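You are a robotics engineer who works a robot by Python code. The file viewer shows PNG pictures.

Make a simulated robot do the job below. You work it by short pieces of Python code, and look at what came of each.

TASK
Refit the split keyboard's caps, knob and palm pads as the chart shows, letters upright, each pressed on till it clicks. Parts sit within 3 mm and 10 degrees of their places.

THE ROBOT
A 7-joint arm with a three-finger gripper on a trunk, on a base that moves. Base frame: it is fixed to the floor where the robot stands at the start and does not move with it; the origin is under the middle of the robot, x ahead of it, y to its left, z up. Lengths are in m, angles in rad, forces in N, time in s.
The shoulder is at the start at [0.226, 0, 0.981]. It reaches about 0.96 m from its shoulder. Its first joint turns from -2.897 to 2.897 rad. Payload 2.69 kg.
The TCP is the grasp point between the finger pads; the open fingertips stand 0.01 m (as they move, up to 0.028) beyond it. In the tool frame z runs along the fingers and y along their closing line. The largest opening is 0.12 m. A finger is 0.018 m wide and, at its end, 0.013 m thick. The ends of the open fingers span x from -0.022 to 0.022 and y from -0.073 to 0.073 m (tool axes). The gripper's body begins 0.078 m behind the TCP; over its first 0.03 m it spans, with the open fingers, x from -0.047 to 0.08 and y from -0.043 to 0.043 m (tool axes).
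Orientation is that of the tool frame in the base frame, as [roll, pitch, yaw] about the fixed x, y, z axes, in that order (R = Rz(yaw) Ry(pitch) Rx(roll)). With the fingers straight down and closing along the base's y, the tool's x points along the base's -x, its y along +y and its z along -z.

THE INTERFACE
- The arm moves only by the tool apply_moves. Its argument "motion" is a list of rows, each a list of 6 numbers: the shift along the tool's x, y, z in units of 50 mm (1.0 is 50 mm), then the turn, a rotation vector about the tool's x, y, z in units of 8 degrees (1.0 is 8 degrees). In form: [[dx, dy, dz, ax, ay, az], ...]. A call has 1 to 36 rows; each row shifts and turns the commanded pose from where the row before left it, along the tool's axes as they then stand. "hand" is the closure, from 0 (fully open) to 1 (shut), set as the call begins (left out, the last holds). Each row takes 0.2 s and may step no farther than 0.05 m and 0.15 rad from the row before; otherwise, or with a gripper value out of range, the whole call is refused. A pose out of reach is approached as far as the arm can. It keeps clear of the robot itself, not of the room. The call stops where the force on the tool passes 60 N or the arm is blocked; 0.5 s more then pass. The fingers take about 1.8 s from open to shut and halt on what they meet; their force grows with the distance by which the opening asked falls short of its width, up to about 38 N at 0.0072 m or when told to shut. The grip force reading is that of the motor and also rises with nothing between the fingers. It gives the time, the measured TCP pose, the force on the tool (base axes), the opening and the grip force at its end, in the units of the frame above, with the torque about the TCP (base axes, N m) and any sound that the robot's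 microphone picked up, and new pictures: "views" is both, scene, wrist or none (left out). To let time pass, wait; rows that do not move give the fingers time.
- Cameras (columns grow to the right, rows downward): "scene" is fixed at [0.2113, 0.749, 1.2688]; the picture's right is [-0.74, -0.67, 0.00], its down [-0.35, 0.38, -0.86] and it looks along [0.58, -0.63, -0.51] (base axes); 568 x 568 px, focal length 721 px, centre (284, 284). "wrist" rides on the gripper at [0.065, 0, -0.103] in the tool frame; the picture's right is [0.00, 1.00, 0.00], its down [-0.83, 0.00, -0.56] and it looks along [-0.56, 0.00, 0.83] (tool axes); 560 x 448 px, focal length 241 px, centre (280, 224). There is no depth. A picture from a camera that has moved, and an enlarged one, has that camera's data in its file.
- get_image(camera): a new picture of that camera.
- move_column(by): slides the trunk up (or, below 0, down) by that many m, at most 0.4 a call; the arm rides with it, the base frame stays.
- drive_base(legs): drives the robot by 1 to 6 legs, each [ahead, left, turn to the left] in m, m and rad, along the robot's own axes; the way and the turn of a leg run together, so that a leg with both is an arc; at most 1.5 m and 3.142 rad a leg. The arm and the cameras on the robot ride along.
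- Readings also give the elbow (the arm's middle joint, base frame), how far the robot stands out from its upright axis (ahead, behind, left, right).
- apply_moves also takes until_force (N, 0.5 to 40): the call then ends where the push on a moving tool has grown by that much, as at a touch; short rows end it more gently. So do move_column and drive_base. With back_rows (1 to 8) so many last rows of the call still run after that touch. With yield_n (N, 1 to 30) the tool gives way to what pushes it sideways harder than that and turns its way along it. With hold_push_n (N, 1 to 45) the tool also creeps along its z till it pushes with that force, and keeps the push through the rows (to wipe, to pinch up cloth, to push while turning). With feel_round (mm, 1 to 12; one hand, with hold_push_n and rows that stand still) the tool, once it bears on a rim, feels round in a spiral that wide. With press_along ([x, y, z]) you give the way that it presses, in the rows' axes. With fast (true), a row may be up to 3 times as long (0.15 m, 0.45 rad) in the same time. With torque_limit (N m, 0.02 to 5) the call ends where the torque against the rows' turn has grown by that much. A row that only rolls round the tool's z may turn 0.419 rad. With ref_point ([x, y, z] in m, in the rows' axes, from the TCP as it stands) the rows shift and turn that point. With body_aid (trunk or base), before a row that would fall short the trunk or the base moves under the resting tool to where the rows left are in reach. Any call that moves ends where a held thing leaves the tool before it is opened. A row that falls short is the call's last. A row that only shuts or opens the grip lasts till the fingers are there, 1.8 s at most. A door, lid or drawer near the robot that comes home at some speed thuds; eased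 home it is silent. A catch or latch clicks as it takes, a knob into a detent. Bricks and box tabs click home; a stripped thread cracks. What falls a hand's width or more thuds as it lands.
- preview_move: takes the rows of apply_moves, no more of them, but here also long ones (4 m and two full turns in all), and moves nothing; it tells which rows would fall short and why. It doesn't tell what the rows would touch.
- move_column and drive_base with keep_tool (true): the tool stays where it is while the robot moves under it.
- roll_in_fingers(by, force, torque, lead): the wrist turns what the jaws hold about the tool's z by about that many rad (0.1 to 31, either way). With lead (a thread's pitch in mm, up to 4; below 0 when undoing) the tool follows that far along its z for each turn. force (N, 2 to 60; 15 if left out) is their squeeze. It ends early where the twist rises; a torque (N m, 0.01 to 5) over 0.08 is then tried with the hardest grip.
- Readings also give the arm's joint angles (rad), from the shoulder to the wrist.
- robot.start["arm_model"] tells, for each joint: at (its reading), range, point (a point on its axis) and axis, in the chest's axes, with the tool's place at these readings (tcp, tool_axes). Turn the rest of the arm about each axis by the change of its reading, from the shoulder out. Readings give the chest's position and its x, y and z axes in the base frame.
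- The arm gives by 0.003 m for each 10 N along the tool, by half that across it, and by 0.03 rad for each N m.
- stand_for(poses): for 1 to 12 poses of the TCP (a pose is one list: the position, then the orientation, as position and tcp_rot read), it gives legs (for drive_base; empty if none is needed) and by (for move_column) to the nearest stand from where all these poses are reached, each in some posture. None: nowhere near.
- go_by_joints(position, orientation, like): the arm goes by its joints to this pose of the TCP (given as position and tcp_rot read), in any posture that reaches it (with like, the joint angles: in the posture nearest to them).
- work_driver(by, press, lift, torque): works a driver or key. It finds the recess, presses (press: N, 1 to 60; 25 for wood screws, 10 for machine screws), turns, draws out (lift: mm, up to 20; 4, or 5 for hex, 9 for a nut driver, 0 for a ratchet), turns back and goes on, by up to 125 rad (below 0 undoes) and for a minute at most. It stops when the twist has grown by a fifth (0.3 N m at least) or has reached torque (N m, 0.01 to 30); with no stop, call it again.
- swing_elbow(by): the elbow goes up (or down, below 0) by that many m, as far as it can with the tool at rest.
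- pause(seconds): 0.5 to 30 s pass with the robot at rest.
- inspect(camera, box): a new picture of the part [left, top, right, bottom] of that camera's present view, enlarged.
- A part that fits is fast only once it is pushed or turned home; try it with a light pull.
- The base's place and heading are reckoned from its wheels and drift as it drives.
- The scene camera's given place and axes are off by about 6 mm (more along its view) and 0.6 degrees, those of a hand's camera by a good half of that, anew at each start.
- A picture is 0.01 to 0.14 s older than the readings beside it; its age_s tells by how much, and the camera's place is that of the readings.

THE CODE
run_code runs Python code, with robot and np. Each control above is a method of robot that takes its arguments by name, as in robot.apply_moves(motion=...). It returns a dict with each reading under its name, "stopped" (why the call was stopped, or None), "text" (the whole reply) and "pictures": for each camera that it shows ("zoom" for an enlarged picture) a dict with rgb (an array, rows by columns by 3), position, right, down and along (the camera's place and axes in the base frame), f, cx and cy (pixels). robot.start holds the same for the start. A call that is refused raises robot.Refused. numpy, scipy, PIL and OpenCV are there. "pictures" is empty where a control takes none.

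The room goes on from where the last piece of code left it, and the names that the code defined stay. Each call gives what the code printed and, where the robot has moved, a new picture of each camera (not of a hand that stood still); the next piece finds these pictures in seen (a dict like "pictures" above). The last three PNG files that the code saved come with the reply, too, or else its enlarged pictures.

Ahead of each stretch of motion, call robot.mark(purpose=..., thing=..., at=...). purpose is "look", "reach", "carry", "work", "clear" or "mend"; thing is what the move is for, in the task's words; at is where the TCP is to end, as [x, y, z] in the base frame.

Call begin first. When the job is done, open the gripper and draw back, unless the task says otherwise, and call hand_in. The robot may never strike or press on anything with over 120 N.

Request:
begin()

```text
The code runs in /workdir/runs/start0.
time: 0.0
position: [0.5033, -0.1539, 0.9403]
tcp_rot: [3.141, 0.001, 3.141]
contact_force: [0.2, -0.4, 0.5]
ft_torque: [0.01, -0.01, 0.04]
grip_width: 0.1199
grip_force: 0.1
joint angles: [1.639, 1.707, -1.021, 2.258, -1.096, 1.89, -2.407]
elbow: [0.2323, -0.3572, 1.0492]
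trunk travel left (down, up): [-0.558, 0.055]
robot x, y, heading: [-0.001, 0.0008, 0.001]
stands out: [0.554, 0.306, 0.306, 0.428]
chest position: [0.1263, 0.0002, 0.9812]
chest axes: [[1.0, 0.0, 0.0], [0.0, 1.0, 0.0], [0.0, 0.0, 1.0]]
at 0 s; pictures: scene, wrist
```

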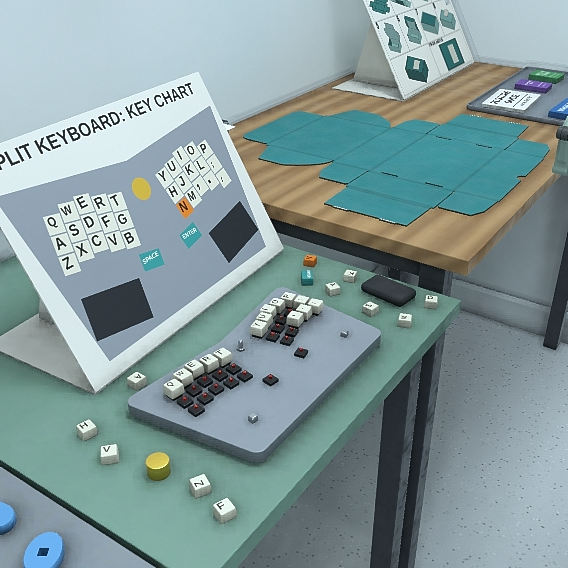

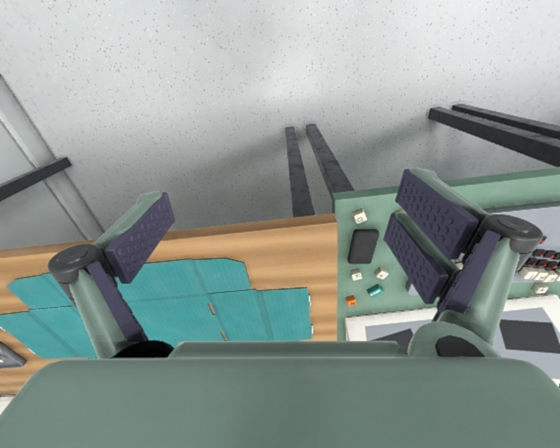

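```python
import json
print({k:(v if k!='pictures' else None) for k,v in robot.start.items()})
for c,p in robot.start['pictures'].items():
    print(c,{k:v for k,v in p.items() if k!='rgb'})
from PIL import Image
def insp(cam,box,name):
    r=robot.inspect(camera=cam,box=box)
    p=r['pictures']['zoom']
    Image.fromarray(p['rgb']).save(name)
    return p
z1=insp('scene',[0,100,280,380],'z1.png')
z2=insp('scene',[230,240,450,380],'z2.png')
z3=insp('scene',[60,330,290,540],'z3.png')
print(z1['rgb'].shape,{k:v for k,v in z1.items() if k!='rgb'})
```

```text
{'stopped': None, 'text': 'time: 0.0\nposition: [0.5033, -0.1539, 0.9403]\ntcp_rot: [3.141, 0.001, 3.141]\ncontact_force: [0.2, -0.4, 0.5]\nft_torque: [0.01, -0.01, 0.04]\ngrip_width: 0.1199\ngrip_force: 0.1\njoint angles: [1.639, 1.707, -1.021, 2.258, -1.096, 1.89, -2.407]\nelbow: [0.2323, -0.3572, 1.0492]\ntrunk travel left (down, up): [-0.558, 0.055]\nrobot x, y, heading: [-0.001, 0.0008, 0.001]\nstands out: [0.554, 0.306, 0.306, 0.428]\nchest position: [0.1263, 0.0002, 0.9812]\nchest axes: [[1.0, 0.0, 0.0], [0.0, 1.0, 0.0], [0.0, 0.0, 1.0]]', 'time': 0.0, 'position': [0.5033, -0.1539, 0.9403], 'tcp_rot': [3.141, 0.001, 3.141], 'contact_force': [0.2, -0.4, 0.5], 'ft_torque': [0.01, -0.01, 0.04], 'grip_width': 0.1199, 'grip_force': 0.1, 'joint angles': [1.639, 1.707, -1.021, 2.258, -1.096, 1.89, -2.407], 'elbow': [0.2323, -0.3572, 1.0492], 'trunk travel left (down, up)': [-0.558, 0.055], 'robot x, y, heading': [-0.001, 0.0008, 0.001], 'stands out': [0.554, 0.306, 0.306, 0.428], 'chest position': [0.1263, 0.0002, 0.9812], 'chest axes': [[1.0, 0.0, 0.0], [0.0, 1.0, 0.0], [0.0, 0.0, 1.0]], 'pictures': None, 'arm_model': {'at': [1.63956, 1.70693, -1.02102, 2.25898, -1.09659, 1.88984, -2.40594], 'range': [[-2.86234, 2.86234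], [-1.15192, 2.16421], [-2.56563, 2.56563], [0.03491, 2.56563], [-2.86234, 2.86234], [-2.00713, 2.00713], [-3.00197, 3.00197]], 'point': [[0.1, 0.0, 0.1], [0.1, 0.0, 0.0], [0.0927, -0.1068, 0.0147], [0.1057, -0.3554, 0.0671], [0.2041, -0.3087, 0.1185], [0.3765, -0.1527, 0.1953], [0.3765, -0.1527, 0.1253]], 'axis': [[0.0, 0.0, -1.0], [-0.9976, 0.0686, 0.0], [-0.068, -0.9884, 0.1357], [-0.5133, 0.1513, 0.8447], [0.704, 0.6372, 0.3137], [-0.671, 0.7414, 0.0], [0.0, 0.0, -1.0]], 'slides': [False, False, False, False, False, False, False], 'tcp': [0.3765, -0.1527, -0.0401], 'tool_axes': [[-1.0, 0.0, 0.0], [0.0, 1.0, 0.0], [0.0, 0.0, -1.0]]}}
scene {'position': array([0.2113, 0.749 , 1.2688]), 'right': array([-0.7402, -0.6724,  0.    ]), 'down': array([-0.346 ,  0.3809, -0.8574]), 'along': array([ 0.5765, -0.6347, -0.5146]), 'f': 721.1, 'cx': 284.0, 'cy': 284.0, 'age_s': 0.029}
wrist {'position': array([ 0.4376, -0.154 ,  1.0445]), 'right': array([-4.6e-03,  1.0e+00, -2.0e-04]), 'down': array([0.8308, 0.0039, 0.5565]), 'along': array([ 0.5565,  0.0023, -0.8308]), 'f': 241.3, 'cx': 280.0, 'cy': 224.0, 'age_s': 0.048}
(568, 568, 3) {'position': array([0.2113, 0.749 , 1.2688]), 'right': array([-0.7402, -0.6724,  0.    ]), 'down': array([-0.346 ,  0.3809, -0.8574]), 'along': array([ 0.5765, -0.6347, -0.5146]), 'f': 1462.7, 'cx': 576.1, 'cy': 373.3, 'age_s': 0.029}
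at 0 s; pictures: z1.png, z2.png, z3.png
```

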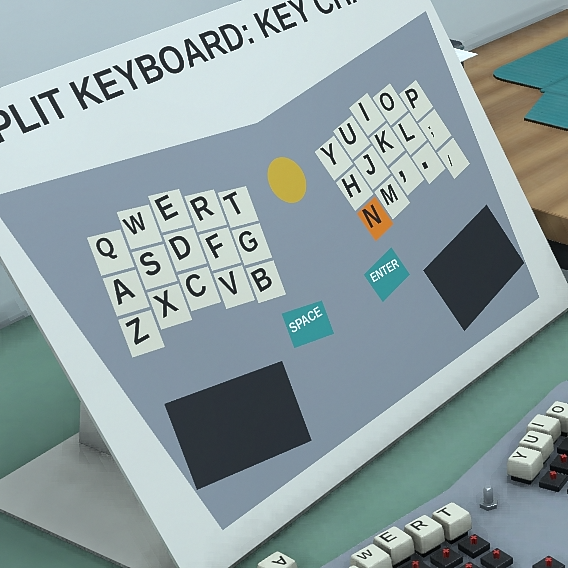

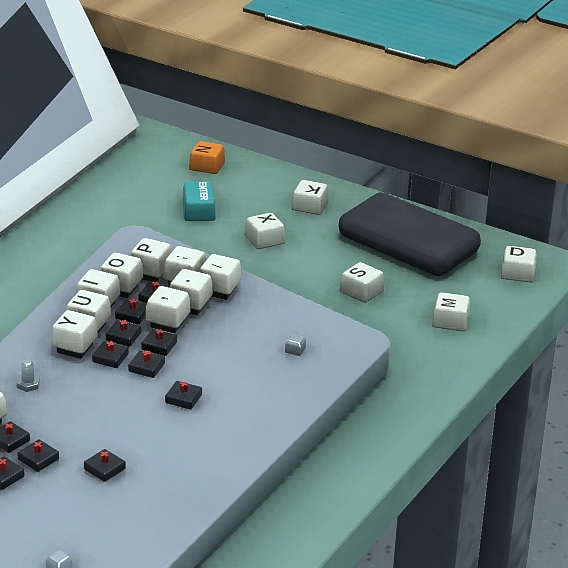

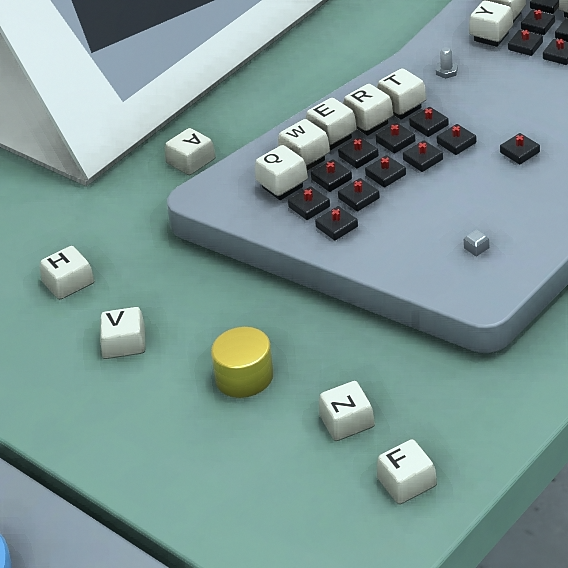

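```python
z1=insp('wrist',[330,170,560,354],'z1.png')
z2=insp('scene',[0,280,290,568],'z2.png')
z3=insp('scene',[240,275,360,395],'z3.png')
```

```text
at 0 s; pictures: z1.png, z2.png, z3.png
```

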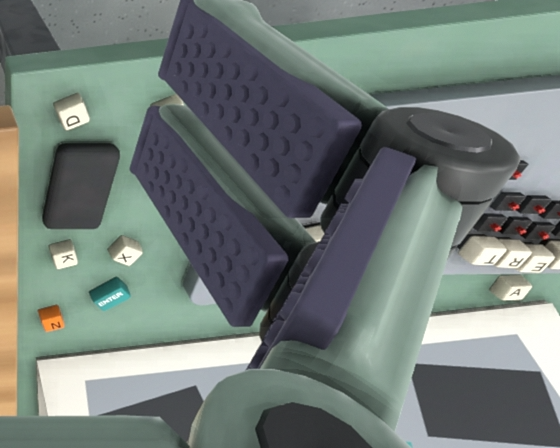

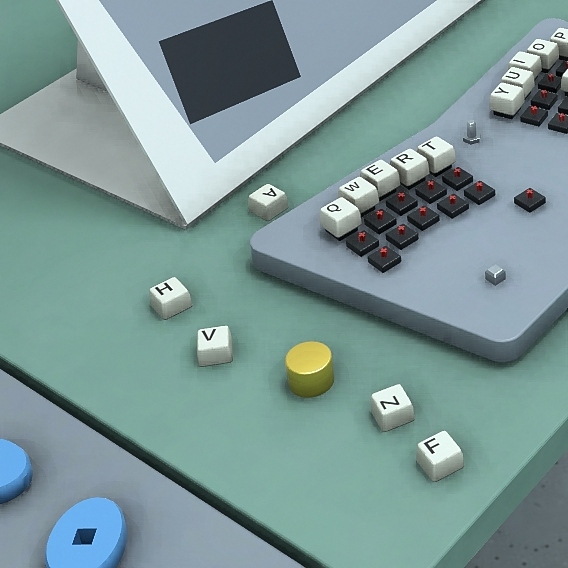

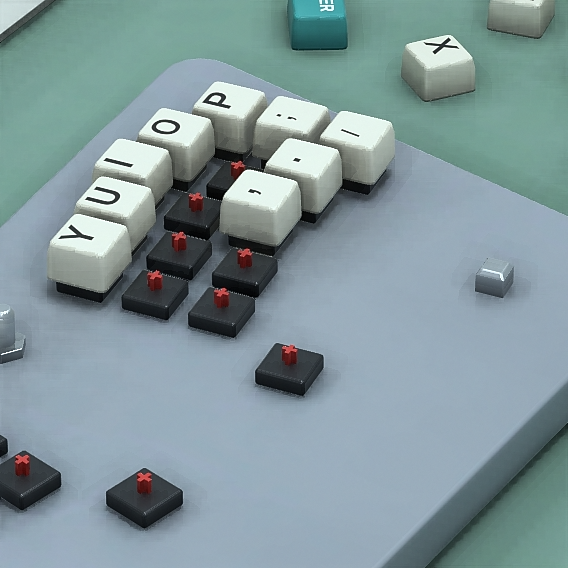

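```python
S0=robot.start['pictures']['scene']; W0=robot.start['pictures']['wrist']
def ray(p,u,v):
    d=np.array(p['along'])+np.array(p['right'])*(u-p['cx'])/p['f']+np.array(p['down'])*(v-p['cy'])/p['f']
    return np.array(p['position'],float),d/np.linalg.norm(d)
def tri(rays):
    A=np.zeros((3,3));b=np.zeros(3)
    for o,d in rays:
        M=np.eye(3)-np.outer(d,d);A+=M;b+=M@o
    x=np.linalg.solve(A,b)
    return x,[np.linalg.norm(np.cross(x-o,d)) for o,d in rays]
def onz(p,u,v,z):
    o,d=ray(p,u,v);return o+d*(z-o[2])/d[2]
def proj(p,X):
    d=np.asarray(X)-np.array(p['position']);a=d@np.array(p['along'])
    return np.stack([p['cx']+p['f']*(d@np.array(p['right']))/a,p['cy']+p['f']*(d@np.array(p['down']))/a],-1)
np.set_printoptions(precision=4,suppress=True,linewidth=160)
zs=insp('scene',[230,240,450,380],'z2.png'); zw=z1
for n,a,b in [('N',(207,151),(50,319)),('K',(310,190),(63,256)),('X',(265,223),(126,252)),('D',(519,256),(71,113)),('ENT',(199,193),(112,296))]:
    print(n,tri([ray(zs,*a),ray(zw,*b)]))
```

```text
N (array([ 0.8431, -0.0081,  0.7229]), [np.float64(0.0010536823542791989), np.float64(0.0010536823542792845)])
K (array([ 0.7671, -0.0112,  0.7243]), [np.float64(0.0007956360361539857), np.float64(0.0007956360361540683)])
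X (array([0.7625, 0.0359, 0.7246]), [np.float64(0.0009777084097258323), np.float64(0.0009777084097256248)])
D (array([ 0.6372, -0.0297,  0.7255]), [np.float64(0.0006353130928675508), np.float64(0.0006353130928675415)])
ENT (array([0.8115, 0.0362, 0.7251]), [np.float64(0.0009432450477180449), np.float64(0.0009432450477182849)])
at 0 s; pictures: z2.png
```

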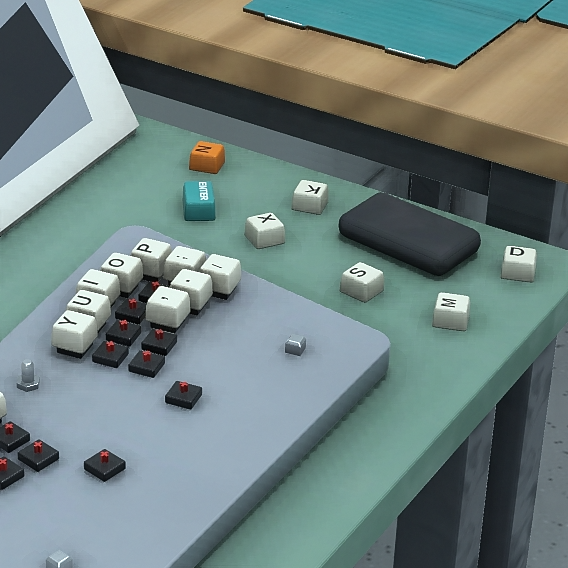

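```python
import cv2
def topdown(p,z,xr,yr,res=0.001,grid=0.05):
    # picture: up = +x, right = -y
    xs=np.arange(xr[1],xr[0],-res);ys=np.arange(yr[1],yr[0],-res)
    X,Y=np.meshgrid(xs,ys,indexing='ij')
    uv=proj(p,np.stack([X,Y,np.full_like(X,z)],-1)).astype(np.float32)
    im=cv2.remap(p['rgb'],uv[...,0]-0.5,uv[...,1]-0.5,cv2.INTER_CUBIC)
    im=np.ascontiguousarray(im)
    if grid:
        for x in np.arange(np.ceil(xr[0]/grid)*grid,xr[1],grid):
            r=int(round((xr[1]-x)/res));cv2.line(im,(0,r),(12,r),(255,0,0),1);cv2.putText(im,'%.3f'%x,(14,r+4),0,0.4,(255,0,0),1)
        for y in np.arange(np.ceil(yr[0]/grid)*grid,yr[1],grid):
            c=int(round((yr[1]-y)/res));cv2.line(im,(c,0),(c,12),(255,0,0),1);cv2.putText(im,'%.3f'%y,(c-18,24),0,0.4,(255,0,0),1)
    return im
Image.fromarray(topdown(S0,0.724,(0.5,1.05),(-0.15,0.7),0.0008)).save('td.png')
```

```text
at 0 s; pictures: td.png
```

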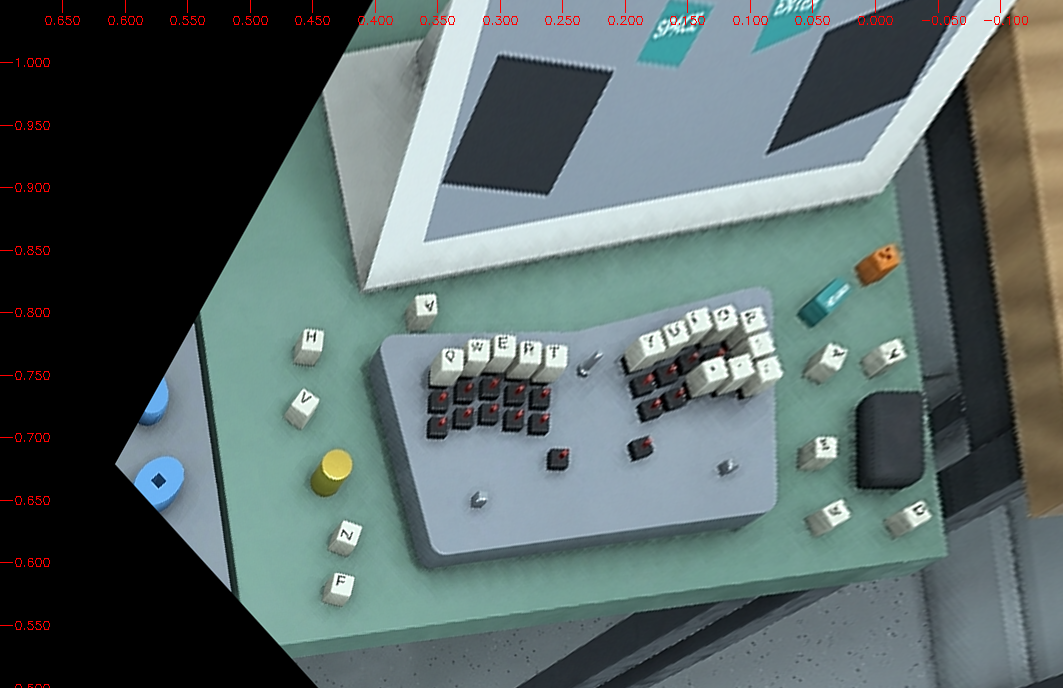

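```python
z1=insp('scene',[180,70,300,190],'z1.png')
z2=insp('scene',[0,230,140,400],'z2.png')
z3=insp('wrist',[440,190,560,390],'z3.png')
```

```text
at 0 s; pictures: z1.png, z2.png, z3.png
```

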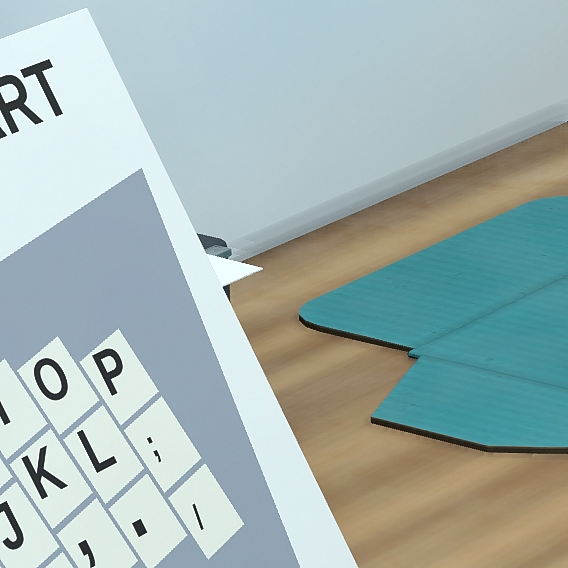

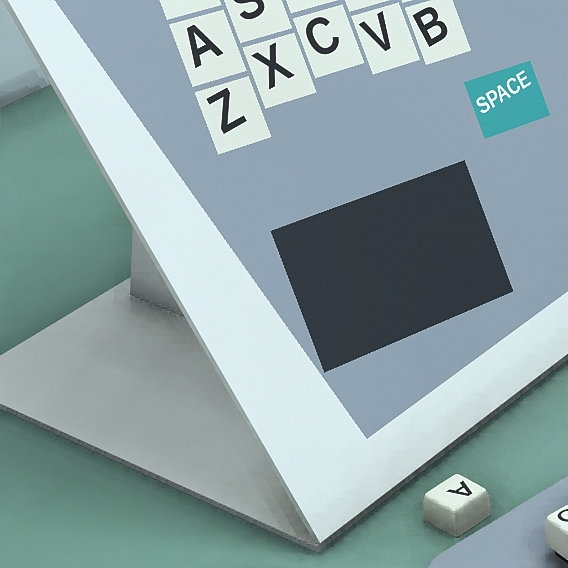

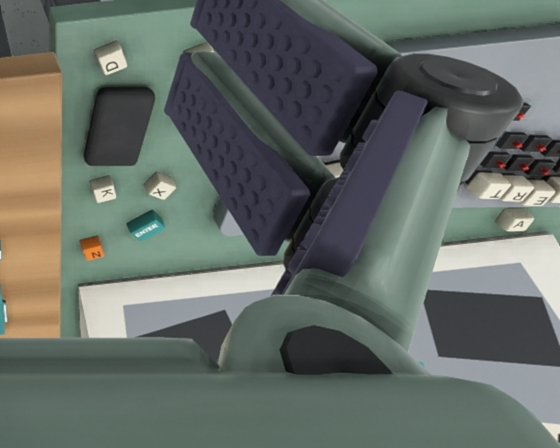

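```python
import time
from scipy.spatial.transform import Rotation as Rot, Slerp
def Rdown(yaw):
    # yaw: turn about base z from the standard fingers-down pose (tool x = -x, tool y = +y)
    return Rot.from_euler('z',yaw).as_matrix()@np.diag([-1.,1,-1])
def rpy(R): return list(Rot.from_matrix(R).as_euler('xyz'))
def Rof(r): return Rot.from_euler('xyz',r['tcp_rot']).as_matrix()
poses=[]
for (x,y) in [(0.8,0.36),(0.77,0.45),(0.58,0.43),(0.84,-0.01),(0.637,-0.03),(0.72,0.23)]:
    for yaw in (0,1.57):
        poses.append([x,y,0.74]+rpy(Rdown(yaw)))
print(robot.stand_for(poses=poses)['text'])
print([m for m in dir(robot) if not m.startswith('_')])
```

```text
legs: [[0.15, 0.075, 0.0]]
by: 0.0
['Refused', 'start']
at 0 s; pictures: scene, wrist
```

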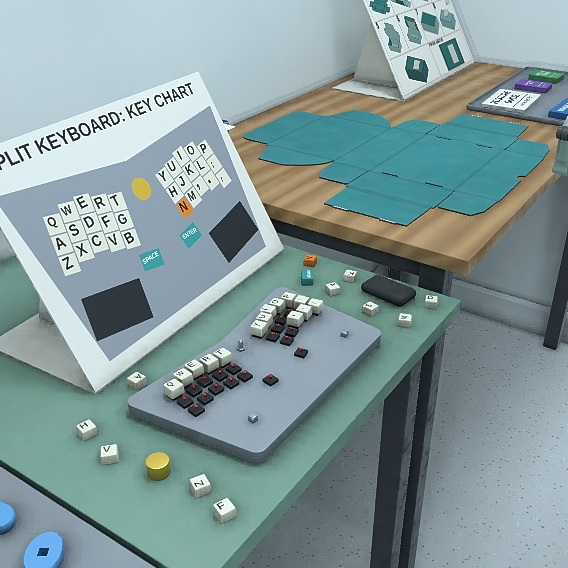

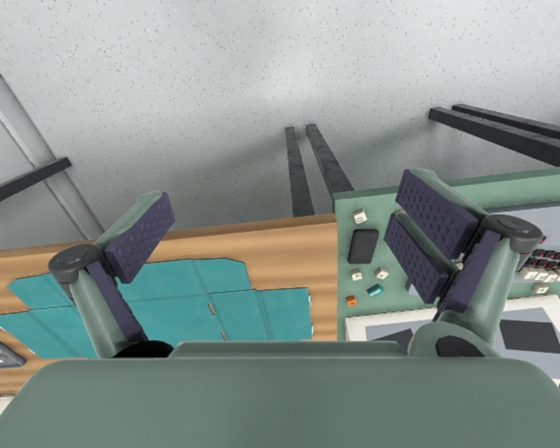

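```python
AM=robot.start['arm_model']
q0=np.array(AM['at']);PT=np.array(AM['point']);AX=np.array(AM['axis']);AX/=np.linalg.norm(AX,axis=1)[:,None];QR=np.array(AM['range'])
def fk(q,chest):
    R=np.eye(3);t=np.zeros(3);pts=[];axs=[]
    for i in range(7):
        pts.append(R@PT[i]+t+chest);axs.append(R@AX[i])
        Ri=Rot.from_rotvec(AX[i]*(q[i]-q0[i])).as_matrix()
        t=R@(PT[i]-Ri@PT[i])+t;R=R@Ri
    return R@np.array(AM['tcp'])+t+chest,R@np.array(AM['tool_axes']).T,np.array(pts),np.array(axs)
def ik(q,chest,p,Rt,n=200):
    q=np.array(q,float)
    for _ in range(n):
        pc,Rc,pts,axs=fk(q,chest)
        e=np.r_[p-pc,0.3*Rot.from_matrix(Rt@Rc.T).as_rotvec()]
        if np.linalg.norm(e)<1e-5:break
        J=np.vstack([np.cross(axs,pc-pts).T,0.3*axs.T])
        dq=J.T@np.linalg.solve(J@J.T+1e-4*np.eye(6),e)
        q+=dq*min(1,0.1/np.abs(dq).max())
    return q,fk(q,chest)[2][3]
ch=np.array([0.1263+0.05,0.22,0.981])
for (x,y) in [(0.72,0.23),(0.8,0.36),(0.77,0.45),(0.58,0.43),(0.84,-0.01),(0.637,-0.03)]:
    print(x,y,*ik(q0,ch,np.array([x,y,0.74]),Rdown(0)))
print(ik(q0,ch,np.array([0.72,0.23,0.74]),Rdown(0.5)))
```

```text
0.72 0.23 [ 0.9851  1.5898 -1.5977  2.0161 -1.5652  1.5384 -2.1109] [ 0.5047 -0.0605  0.9869]
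0.8 0.36 [ 0.5579  1.6269 -1.6372  1.6429 -1.5195  1.5006 -2.0602] [0.6    0.0595 0.9989]
0.77 0.45 [ 0.3748  1.6623 -1.6714  1.6322 -1.4851  1.4651 -1.8933] [0.6231 0.1213 1.0104]
0.58 0.43 [ 0.5152  1.768  -1.6817  2.2657 -1.4878  1.3605 -1.4108] [0.6014 0.0762 1.0477]
0.84 -0.01 [ 1.0546  1.5164 -1.5166  1.3367 -1.6364  1.6108 -2.8622] [ 0.4844 -0.0753  0.9633]
0.637 -0.03 [ 1.6191  1.4363 -1.5021  2.0333 -1.6613  1.6918 -2.7374] [ 0.2942 -0.1384  0.9351]
(array([ 0.9856,  1.541 , -1.5669,  2.0161, -1.596 ,  1.5871, -2.6113]), array([ 0.5045, -0.0605,  0.9704]))
at 0 s; pictures: none, as the robot has not moved
```

```python
robot.mark(purpose="reach",thing="split keyboard",at=[0.553,0.066,0.94])
r=robot.drive_base(legs=[[0.05,0.22,0.0]])
print(r['text'])
```

```text
time: 2.5
position: [0.5523, 0.0557, 0.9414]
tcp_rot: [3.141, 0.001, 3.139]
contact_force: [-0.4, -0.1, -0.1]
ft_torque: [-0.03, 0.01, -0.04]
grip_width: 0.1199
grip_force: 0.0
joint angles: [1.639, 1.707, -1.021, 2.258, -1.096, 1.89, -2.407]
elbow: [0.2816, -0.1441, 1.0507]
trunk travel left (down, up): [-0.558, 0.055]
robot x, y, heading: [0.052, 0.2106, -0.001]
stands out: [0.554, 0.306, 0.306, 0.427]
chest position: [0.1774, 0.2089, 0.982]
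chest axes: [[1.0, -0.0024, 0.0], [0.0024, 1.0, -0.0002], [0.0, 0.0002, 1.0]]
at 2 s; pictures: scene, wrist
```

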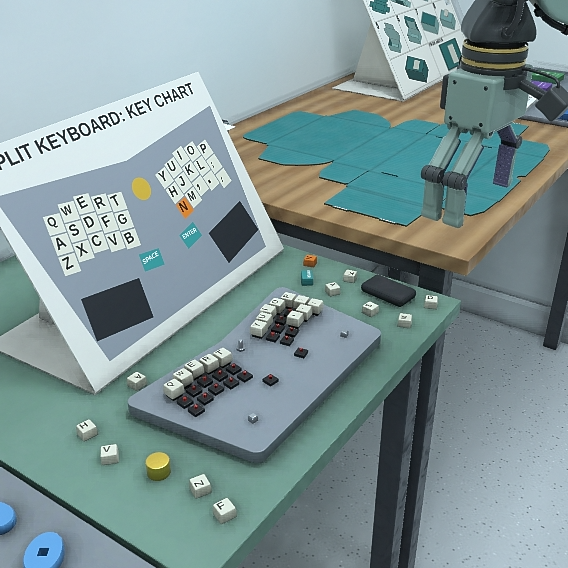

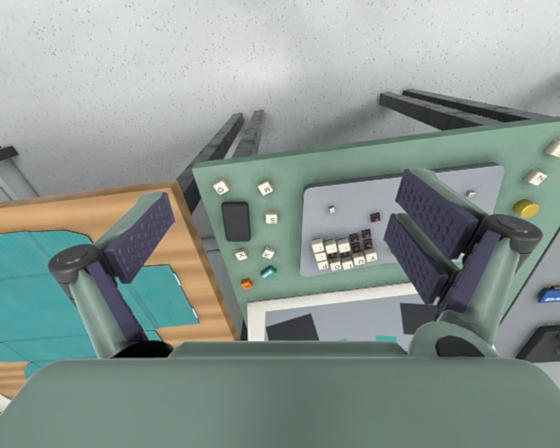

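```python
W1=seen['wrist'];S1=seen['scene']
z1=insp('wrist',[420,130,560,380],'z1.png')
z2=insp('wrist',[190,150,400,340],'z2.png')
z3=insp('scene',[390,20,568,240],'z3.png')
```

```text
at 2 s; pictures: z1.png, z2.png, z3.png
```

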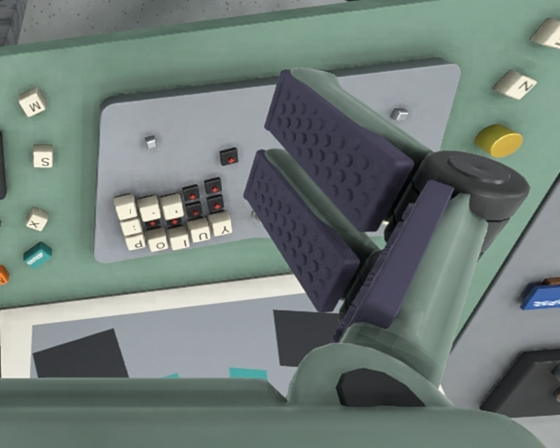

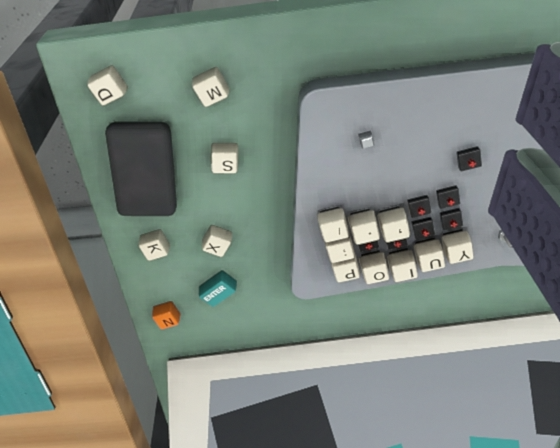

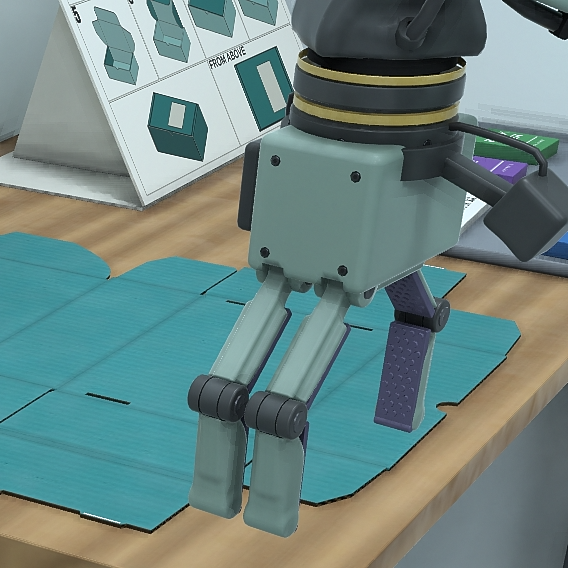

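```python
zt=0.712
BL=onz(S0,96,393,zt);BR=onz(S0,283,251,zt);print(BL,BR)
e=(BR-BL)/np.linalg.norm(BR-BL)
o,d=ray(S0,198,72);t=((BR-o)@e)/(d@e);TR=o+t*d;print('top right',TR, np.linalg.norm(TR-BR))
print('base back left',onz(S0,0,350,zt),onz(S0,38,315,zt))
print('table back edge',onz(S0,0,262,zt),onz(S0,14,256,zt))
print('table corners',onz(S0,461,300,zt),onz(S0,222,567,zt),onz(S0,0,460,zt),onz(S0,160,567,zt),onz(S0,285,246,zt))
z1=insp('scene',[0,200,120,320],'z1.png')
z2=insp('scene',[340,330,568,568],'z2.png')
z3=insp('wrist',[120,0,460,230],'z3.png')
```

```text
[0.8312 0.4017 0.712 ] [ 0.9063 -0.0138  0.712 ]
top right [1.0571 0.0135 0.9791] 0.30795173953505683
base back left [0.9965 0.4345 0.712 ] [1.0333 0.3563 0.712 ]
table back edge [1.2128 0.3141 0.712 ] [1.2144 0.2889 0.712 ]
table corners [ 0.6152 -0.0767  0.712 ] [0.5413 0.4694 0.712 ] [0.814 0.536 0.712] [0.5829 0.5072 0.712 ] [ 0.9155 -0.0288  0.712 ]
at 2 s; pictures: z1.png, z2.png, z3.png
```

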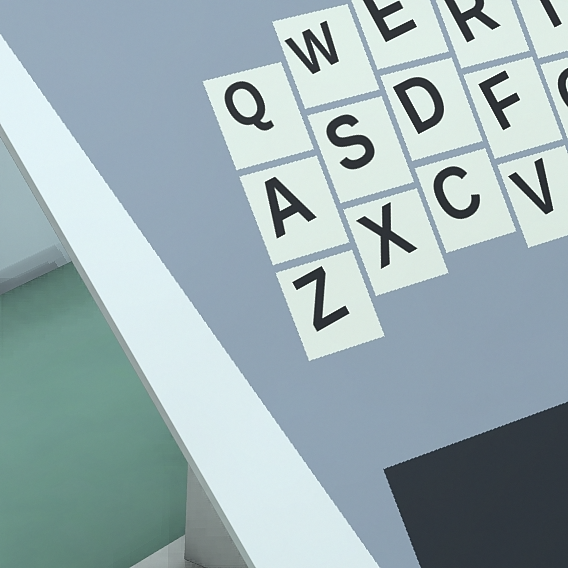

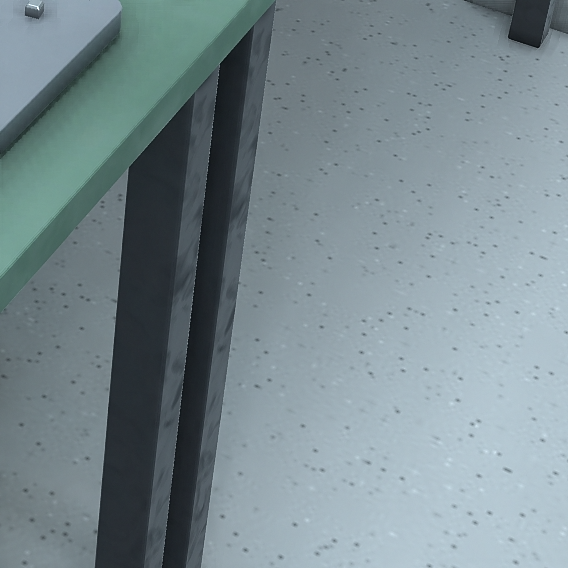

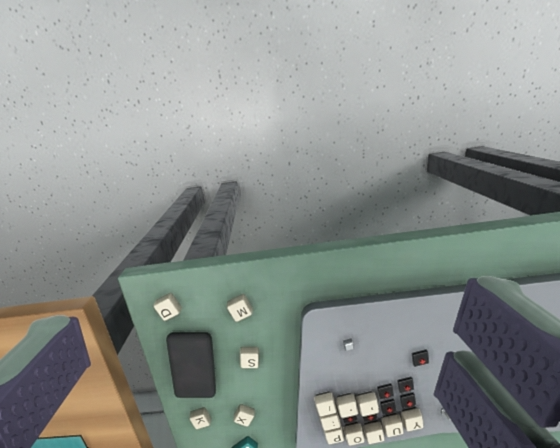

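```python
from scipy.interpolate import PchipInterpolator
ST={'r':r}
LOG=[]
def cur():
    r=ST['r'];return np.array(r['position'],float),Rof(r)
def rows_from(poses,p0,R0):
    rows=[]
    for p,R in poses:
        rows.append(list(R0.T@(p-p0)/0.05)+list(Rot.from_matrix(R0.T@R).as_rotvec()/np.radians(8)))
        p0,R0=p,R
    return [[float(v) for v in w] for w in rows]
def yaw_of(R,near):
    y=np.arctan2(-R[0,1],R[1,1]);return y+2*np.pi*np.round((near-y)/(2*np.pi))
ST['yaw']=0.0
def brief(r):
    print('t',r['time'],'pos',r['position'],'yaw %.1f'%np.degrees(yaw_of(Rof(r),ST['yaw'])),'z-axis',Rof(r)[:,2],'F',r['contact_force'],'T',r['ft_torque'],'w',r['grip_width'],'gf',r['grip_force'],'stop',r['stopped'])
    print('  q',r['joint angles'],'elbow',r['elbow'],'chest',r['chest position'])
    known=('time','position','tcp_rot','contact_force','ft_torque','grip_width','grip_force','joint angles','elbow','trunk travel','robot x','stands out','chest')
    for l in r['text'].split('\n'):
        if not l.startswith(known):print('  >>',l)
def run(rows,**kw):
    r=robot.apply_moves(motion=rows,**kw);ST['r']=r;ST['yaw']=yaw_of(Rof(r),kw.get('_y',ST.get('ytarget',ST['yaw'])));LOG.append({k:v for k,v in r.items() if k!='pictures'});brief(r);return r
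def line(p1,R1,n,ease=True):
    p0,R0=cur();rv=Rot.from_matrix(R0.T@R1).as_rotvec()
    s=np.arange(1,n+1)/n
    if ease:s=0.5*s+0.5*(3*s**2-2*s**3)
    return rows_from([(p0+(np.array(p1)-p0)*k,R0@Rot.from_rotvec(rv*k).as_matrix()) for k in s],p0,R0)
robot.mark(purpose="reach",thing="ENTER cap",at=[0.8115,0.036,0.745])
rows=line([0.75,0.19,0.88],Rdown(0),8)
print(robot.preview_move(motion=rows)['text'])
r=run(rows,hand=0.68)
```

```text
every row is in reach
t 4.6 pos [0.7509, 0.1908, 0.8789] yaw -0.2 z-axis [ 0.      0.0006 -1.    ] F [-0.1, -0.1, 0.5] T [0.01, -0.02, 0.01] w 0.039 gf 0.0 stop None
  q [0.993, 1.848, -1.436, 1.838, -1.269, 1.621, -2.271] elbow [0.4939, -0.0597, 1.0866] chest [0.1767, 0.21, 0.9823]
  >> joints allow a turn about the tool's z of: [5.411, -0.698]
at 5 s; pictures: scene, wrist
```

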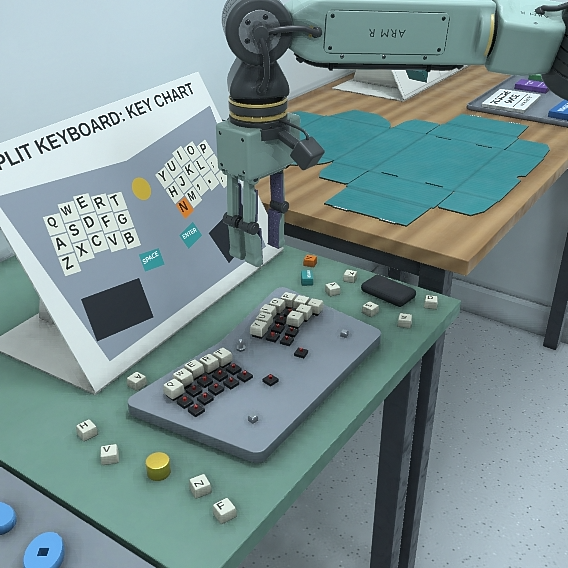

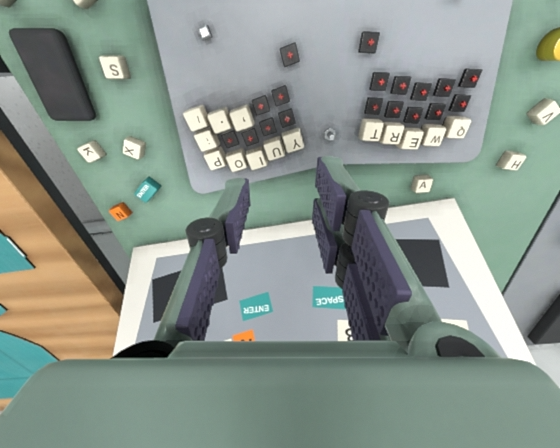

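```python
def mosaic(cam,box=None,k=4):
    W,H=(560,448) if cam=='wrist' else (568,568)
    if box is None:box=[0,0,W,H]
    tw,th=W//k,H//k
    big=np.zeros((H*k,W*k,3),np.uint8);base=None
    f0=241.3 if cam=='wrist' else 721.1
    xs=list(range(box[0],box[2],tw-2));ys=list(range(box[1],box[3],th-2))
    for y in ys:
        for x in xs:
            x0=min(x,W-tw);y0=min(y,H-th)
            p=robot.inspect(camera=cam,box=[x0,y0,x0+tw,y0+th])['pictures']['zoom']
            s=k*f0/p['f']
            M=np.array([[s,0,k*W/2-s*p['cx']+0.5*s-0.5],[0,s,k*H/2-s*p['cy']+0.5*s-0.5]])
            if abs(s-1)<2e-3:
                big[y0*k:y0*k+H,x0*k:x0*k+W]=p['rgb'][:H,:W]
            else:
                m=cv2.warpAffine(np.ones(p['rgb'].shape[:2],np.uint8),M,(W*k,H*k),flags=cv2.INTER_NEAREST)>0
                big[m]=cv2.warpAffine(p['rgb'],M,(W*k,H*k),flags=cv2.INTER_LINEAR,borderMode=cv2.BORDER_REPLICATE)[m]
            base=p
    q={kk:np.array(base[kk]) for kk in ('position','right','down','along')}
    q.update(rgb=big,f=f0*k,cx=k*W/2,cy=k*H/2,cam=cam)
    q['tcp'],q['R']=cur()
    return q
t=time.time()
p=robot.inspect(camera='wrist',box=[140,112,280,224])['pictures']['zoom'];print(p['f'],p['cx'],p['cy'],time.time()-t)
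M2=mosaic('wrist',[0,0,560,330]);print(time.time()-t)
Image.fromarray(topdown(M2,0.737,(0.62,0.87),(-0.03,0.46),0.0003,0.02)).save('td.png')
print(M2['position'],M2['right'],M2['down'],M2['along'],robot.pause is not None)
```

```text
965.4 560.0 448.0 0.3994715213775635
5.020830154418945
[0.6864 0.1895 0.9816] [-0.0012  1.     -0.0009] [0.8305 0.0016 0.5572] [ 0.5572 -0.0001 -0.8305] True
at 5 s; pictures: td.png
```

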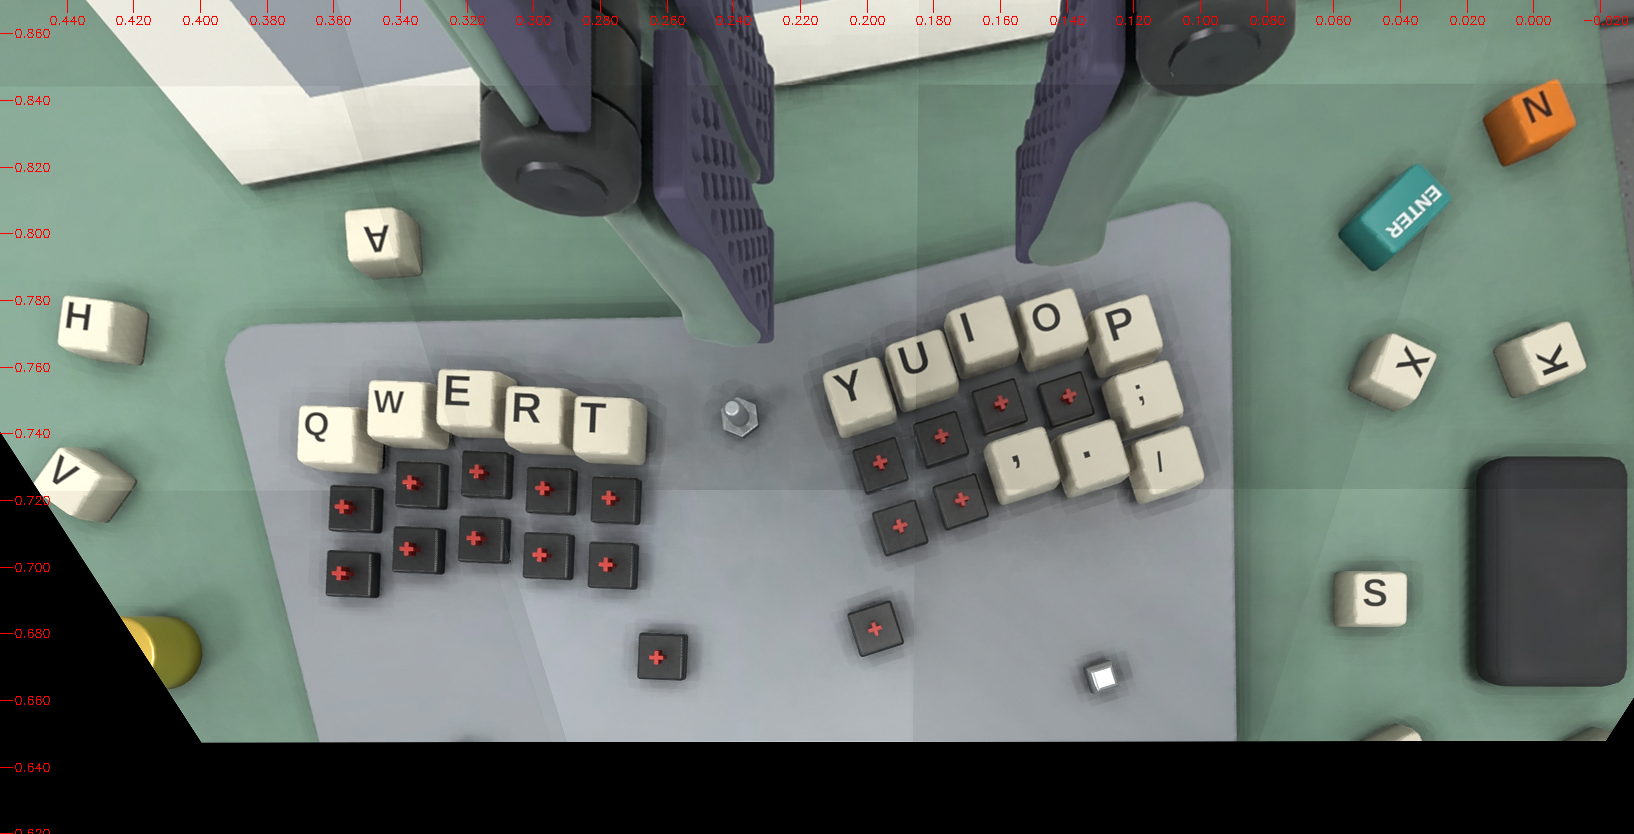

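```python
S2=mosaic('scene',[60,200,460,540],k=4)
z1=insp('scene',[205,185,305,285],'z1.png')
z2=insp('wrist',[205,145,365,273],'z2.png')
z3=insp('scene',[155,335,255,435],'z3.png')
F2=(z1,z2,cur(),ST['r']['grip_width'])
```

```text
at 5 s; pictures: z1.png, z2.png, z3.png
```

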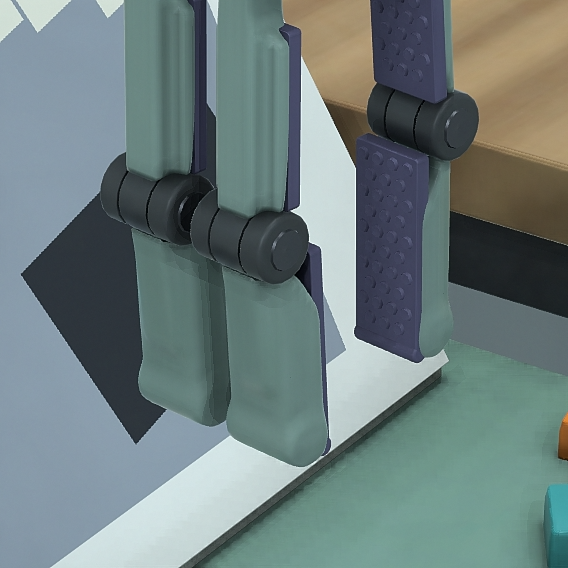

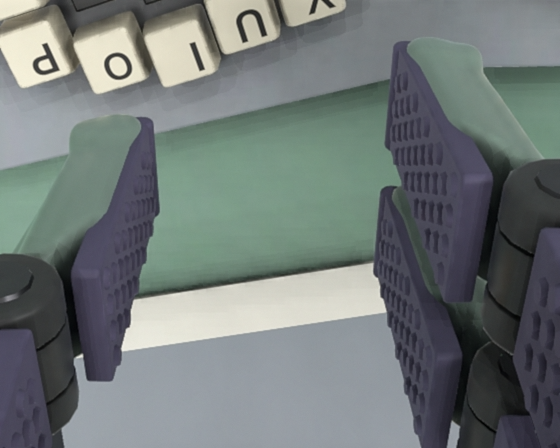

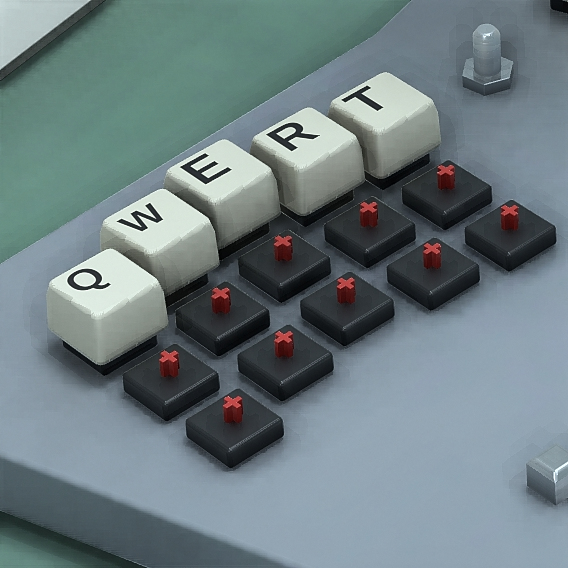

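```python
from scipy import ndimage as ndi
names=['A','S','D','F','G','Z','X','C','V','B','SPACE','ENTER','H','J','K','L','N','M']
px=[(342,507),(409,483),(476,472),(542,488),(608,498),(339,573),(406,549),(473,538),(539,555),(605,565),(656,657),(875,629),(880,462),(941,436),(1001,403),(1069,396),(900,526),(962,499)]
ST0={n:onz(M2,*proj(M2,[0.87-v*0.0003,0.46-u*0.0003,0.737]),0.745) for n,(u,v) in zip(names,px)}
def redblobs(p,minarea=12):
    im=p['rgb'].astype(float)
    red=im[...,0]-np.maximum(im[...,1],im[...,2])
    m=(red>30)&(np.abs(im[...,1]-im[...,2])<22)
    lab,n=ndi.label(m);out=[]
    for i,sl in enumerate(ndi.find_objects(lab)):
        mm=lab[sl]==i+1
        if mm.sum()<minarea:continue
        val=im[sl][...,0]+im[sl][...,1]
        vv=val[mm];thr=np.percentile(vv,92)*0.83
        top=mm&(val>thr)
        yy,xx=np.nonzero(top)
        out.append((xx.mean()+sl[1].start+0.5,yy.mean()+sl[0].start+0.5,top.sum(),mm.sum()))
    return np.array(out)
bw=redblobs(M2);bs=redblobs(S2)
print(len(bw),len(bs))
for n in names:
    a=proj(M2,ST0[n]);i=np.argmin(np.linalg.norm(bw[:,:2]-a,axis=1))
    b=proj(S2,ST0[n]);j=np.argmin(np.linalg.norm(bs[:,:2]-b,axis=1))
    X,e=tri([ray(M2,*bw[i,:2]),ray(S2,*bs[j,:2])])
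    print(n,bw[i],bs[j],bs[j,:2]-b,X,round(e[0],4))
# fingertips in tool frame
P,R=F2[2]
for nm,a,b in [('single near',(418,362),(152,120)),('single far',(355,337),(158,214)),('double near',(330,453),(393,43))]:
    X,e=tri([ray(F2[0],*a),ray(F2[1],*b)]);print(nm,R.T@(X-P),e[0])
def onplane_tool(p,u,v,axis,val,P,R):
    o,d=ray(p,u,v);o=R.T@(o-P);d=R.T@d;return o+d*(val-o[axis])/d[axis]
for nm,b,xv in [('single near',(152,119),0.009),('single far',(158,215),-0.009),('double near',(393,42),0.022),('d near far',(387,145),0.004),('d far near',(381,188),-0.004),('d far far',(375,275),-0.022)]:
    print(nm,onplane_tool(F2[1],*b,0,xv,P,R))
print(R.T@(M2['position']-P),R.T@M2['along'])
```

```text
18 18
A [1856.1375  416.4937  160.      430.    ] [ 739.     1591.1207   58.      219.    ] [-16.7002  19.1049] [0.7184 0.3564 0.7396] 0.0007
S [1755.453   451.0235  149.      393.    ] [ 775.4649 1546.4649   57.      207.    ] [-15.2664  17.1745] [0.7256 0.3362 0.7396] 0.0007
D [1664.7162  465.7703  148.      349.    ] [ 819.2593 1509.7778   54.      192.    ] [-13.8933  16.1894] [0.7288 0.3163 0.7397] 0.0007
F [1586.3026  442.4013  152.      348.    ] [ 879.4815 1485.8148   54.      195.    ] [-12.198   15.4283] [0.7239 0.2967 0.7398] 0.0008
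G [1503.3506  428.7532  154.      326.    ] [ 933.8404 1459.7553   47.      187.    ] [-10.9916  14.435 ] [0.721  0.277  0.7398] 0.0007
Z [1899.1859  314.5209  191.      516.    ] [ 783.8125 1623.0625   64.      227.    ] [-15.3054  19.6987] [0.6986 0.3571 0.7398] 0.0007
X [1792.5115  353.023   174.      436.    ] [ 819.6864 1577.161    59.      209.    ] [-14.0907  17.7553] [0.7059 0.337  0.7398] 0.0008
C [1696.7914  369.62    175.      413.    ] [ 863.3545 1539.5      55.      203.    ] [-12.7012  16.8072] [0.7091 0.3171 0.7398] 0.0007
V [1614.8898  343.6073  177.      393.    ] [ 923.8571 1515.0893   56.      205.    ] [-11.7449  15.8296] [0.7041 0.2976 0.7399] 0.0008
B [1527.5114  328.1057  175.      371.    ] [ 978.7545 1488.1727   55.      195.    ] [-10.1932  14.6807] [0.7012 0.2778 0.74  ] 0.0007
SPACE [1485.2991  168.2626  219.      431.    ] [1081.5962 1503.2115   52.      189.    ] [-7.6397 15.0462] [0.6736 0.2627 0.7403] 0.0007
ENTER [1160.3617  219.3936  188.      318.    ] [1204.9043 1395.0532   47.      182.    ] [-5.5682 12.1448] [0.682  0.198  0.7405] 0.0007
H [1148.5972  478.1458  144.      249.    ] [1090.7667 1332.3667   45.      161.    ] [-7.9167 11.5234] [0.7316 0.1965 0.7399] 0.0008
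J [1071.5709  513.2874  127.      233.    ] [1111.225 1299.35    40.     152.   ] [-7.5596 10.4253] [0.7395 0.1783 0.74  ] 0.0008
K [999.6552 555.6379 116.     228.    ] [1125.4143 1266.0429   35.      140.    ] [-7.6622  9.9116] [0.7494 0.1605 0.7398] 0.0009
L [918.1917 564.575  120.     242.    ] [1160.9054 1239.3108   37.      116.    ] [-7.3538  9.4298] [0.7516 0.1404 0.7398] 0.0009
N [1123.6392  387.3101  158.      267.    ] [1147.0116 1346.9186   43.      172.    ] [-7.167  11.3303] [0.7127 0.1906 0.7402] 0.0008
M [1043.0417  426.0833  144.      265.    ] [1166.85 1313.45   40.    161.  ] [-6.5746 10.9876] [0.7205 0.1723 0.7402] 0.0008
single near [ 0.006  -0.02    0.0315] 0.00046573114835545085
single far [-0.0131 -0.0202  0.0324] 0.00060270665666329
double near [0.0187 0.0203 0.0329] 0.0008952631897524239
single near [ 0.009  -0.0194  0.026 ]
single far [-0.009  -0.0196  0.026 ]
double near [0.022  0.0187 0.0258]
d near far [0.004  0.0195 0.0272]
d far near [-0.004   0.0191  0.027 ]
d far far [-0.022   0.0195  0.0269]
[ 0.0645 -0.0015 -0.1027] [-0.5572  0.0014  0.8305]
at 5 s; pictures: none, as the robot has not moved
```

```python
STEMOBS=[('M2',M2,{n:bw[np.argmin(np.linalg.norm(bw[:,:2]-proj(M2,ST0[n]),axis=1)),:2] for n in names}),
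         ('S2',S2,{n:bs[np.argmin(np.linalg.norm(bs[:,:2]-proj(S2,ST0[n]),axis=1)),:2] for n in names})]
def tdpt(p,u,v,x1,y1,res,z,znew):
    return onz(p,*proj(p,[x1-v*res,y1-u*res,z]),znew)
E=tdpt(M2,1405,207,0.87,0.46,0.0003,0.737,0.731);print(E)
def path(wps,yaw1,vmax=0.045,wmax=0.145,nmin=3,yawspan=(0,1)):
    # smooth path through way points with a steady turn about the vertical
    p0,R0=cur();y0=yaw_of(R0,ST['yaw'])
    pts=np.array([p0]+[np.array(w,float) for w in wps])
    d=np.r_[0,np.cumsum(np.linalg.norm(np.diff(pts,axis=0),axis=1)**0.75+1e-6)];d/=d[-1]
    sp=PchipInterpolator(d,pts)
    tilt=Rot.from_matrix(Rdown(y0).T@R0).as_rotvec()
    for n in range(nmin,37):
        t=np.arange(1,n+1)/n;s=0.6*t+0.4*(3*t**2-2*t**3)
        k=np.clip((t-yawspan[0])/(yawspan[1]-yawspan[0]),0,1);k=0.85*k+0.15*(3*k**2-2*k**3)
        poses=[(sp(a),Rdown(y0+(yaw1-y0)*b)@Rot.from_rotvec(tilt*(1-c)).as_matrix()) for a,b,c in zip(s,k,t)]
        rows=np.array(rows_from(poses,p0,R0))
        if np.linalg.norm(rows[:,:3],axis=1).max()*0.05<=vmax and np.linalg.norm(rows[:,3:],axis=1).max()*np.radians(8)<=wmax:break
    else: raise Exception('too long')
    ST['ytarget']=yaw1
    return rows.tolist()
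rows=path([[E[0],E[1],0.795]],np.radians(-47))
print(len(rows),robot.preview_move(motion=rows)['text'])
r=run(rows)
M3=mosaic('wrist',[0,0,560,330])
Image.fromarray(topdown(M3,0.731,(0.72,0.90),(-0.07,0.16),0.0002,0.01)).save('td.png')
```

```text
[0.8109 0.0348 0.731 ]
7 every row is in reach
t 6.5 pos [0.8122, 0.0346, 0.7949] yaw -46.8 z-axis [ 0.0016 -0.0026 -1.    ] F [0.7, 0.4, -0.3] T [-0.04, -0.01, -0.03] w 0.039 gf 0.0 stop None
  q [1.082, 1.751, -1.637, 1.543, -1.391, 1.513, -1.876] elbow [0.4735, -0.0891, 1.0436] chest [0.1767, 0.21, 0.9823]
  >> joints allow a turn about the tool's z of: [5.061, -1.047]
at 7 s; pictures: scene, wrist, td.png
```

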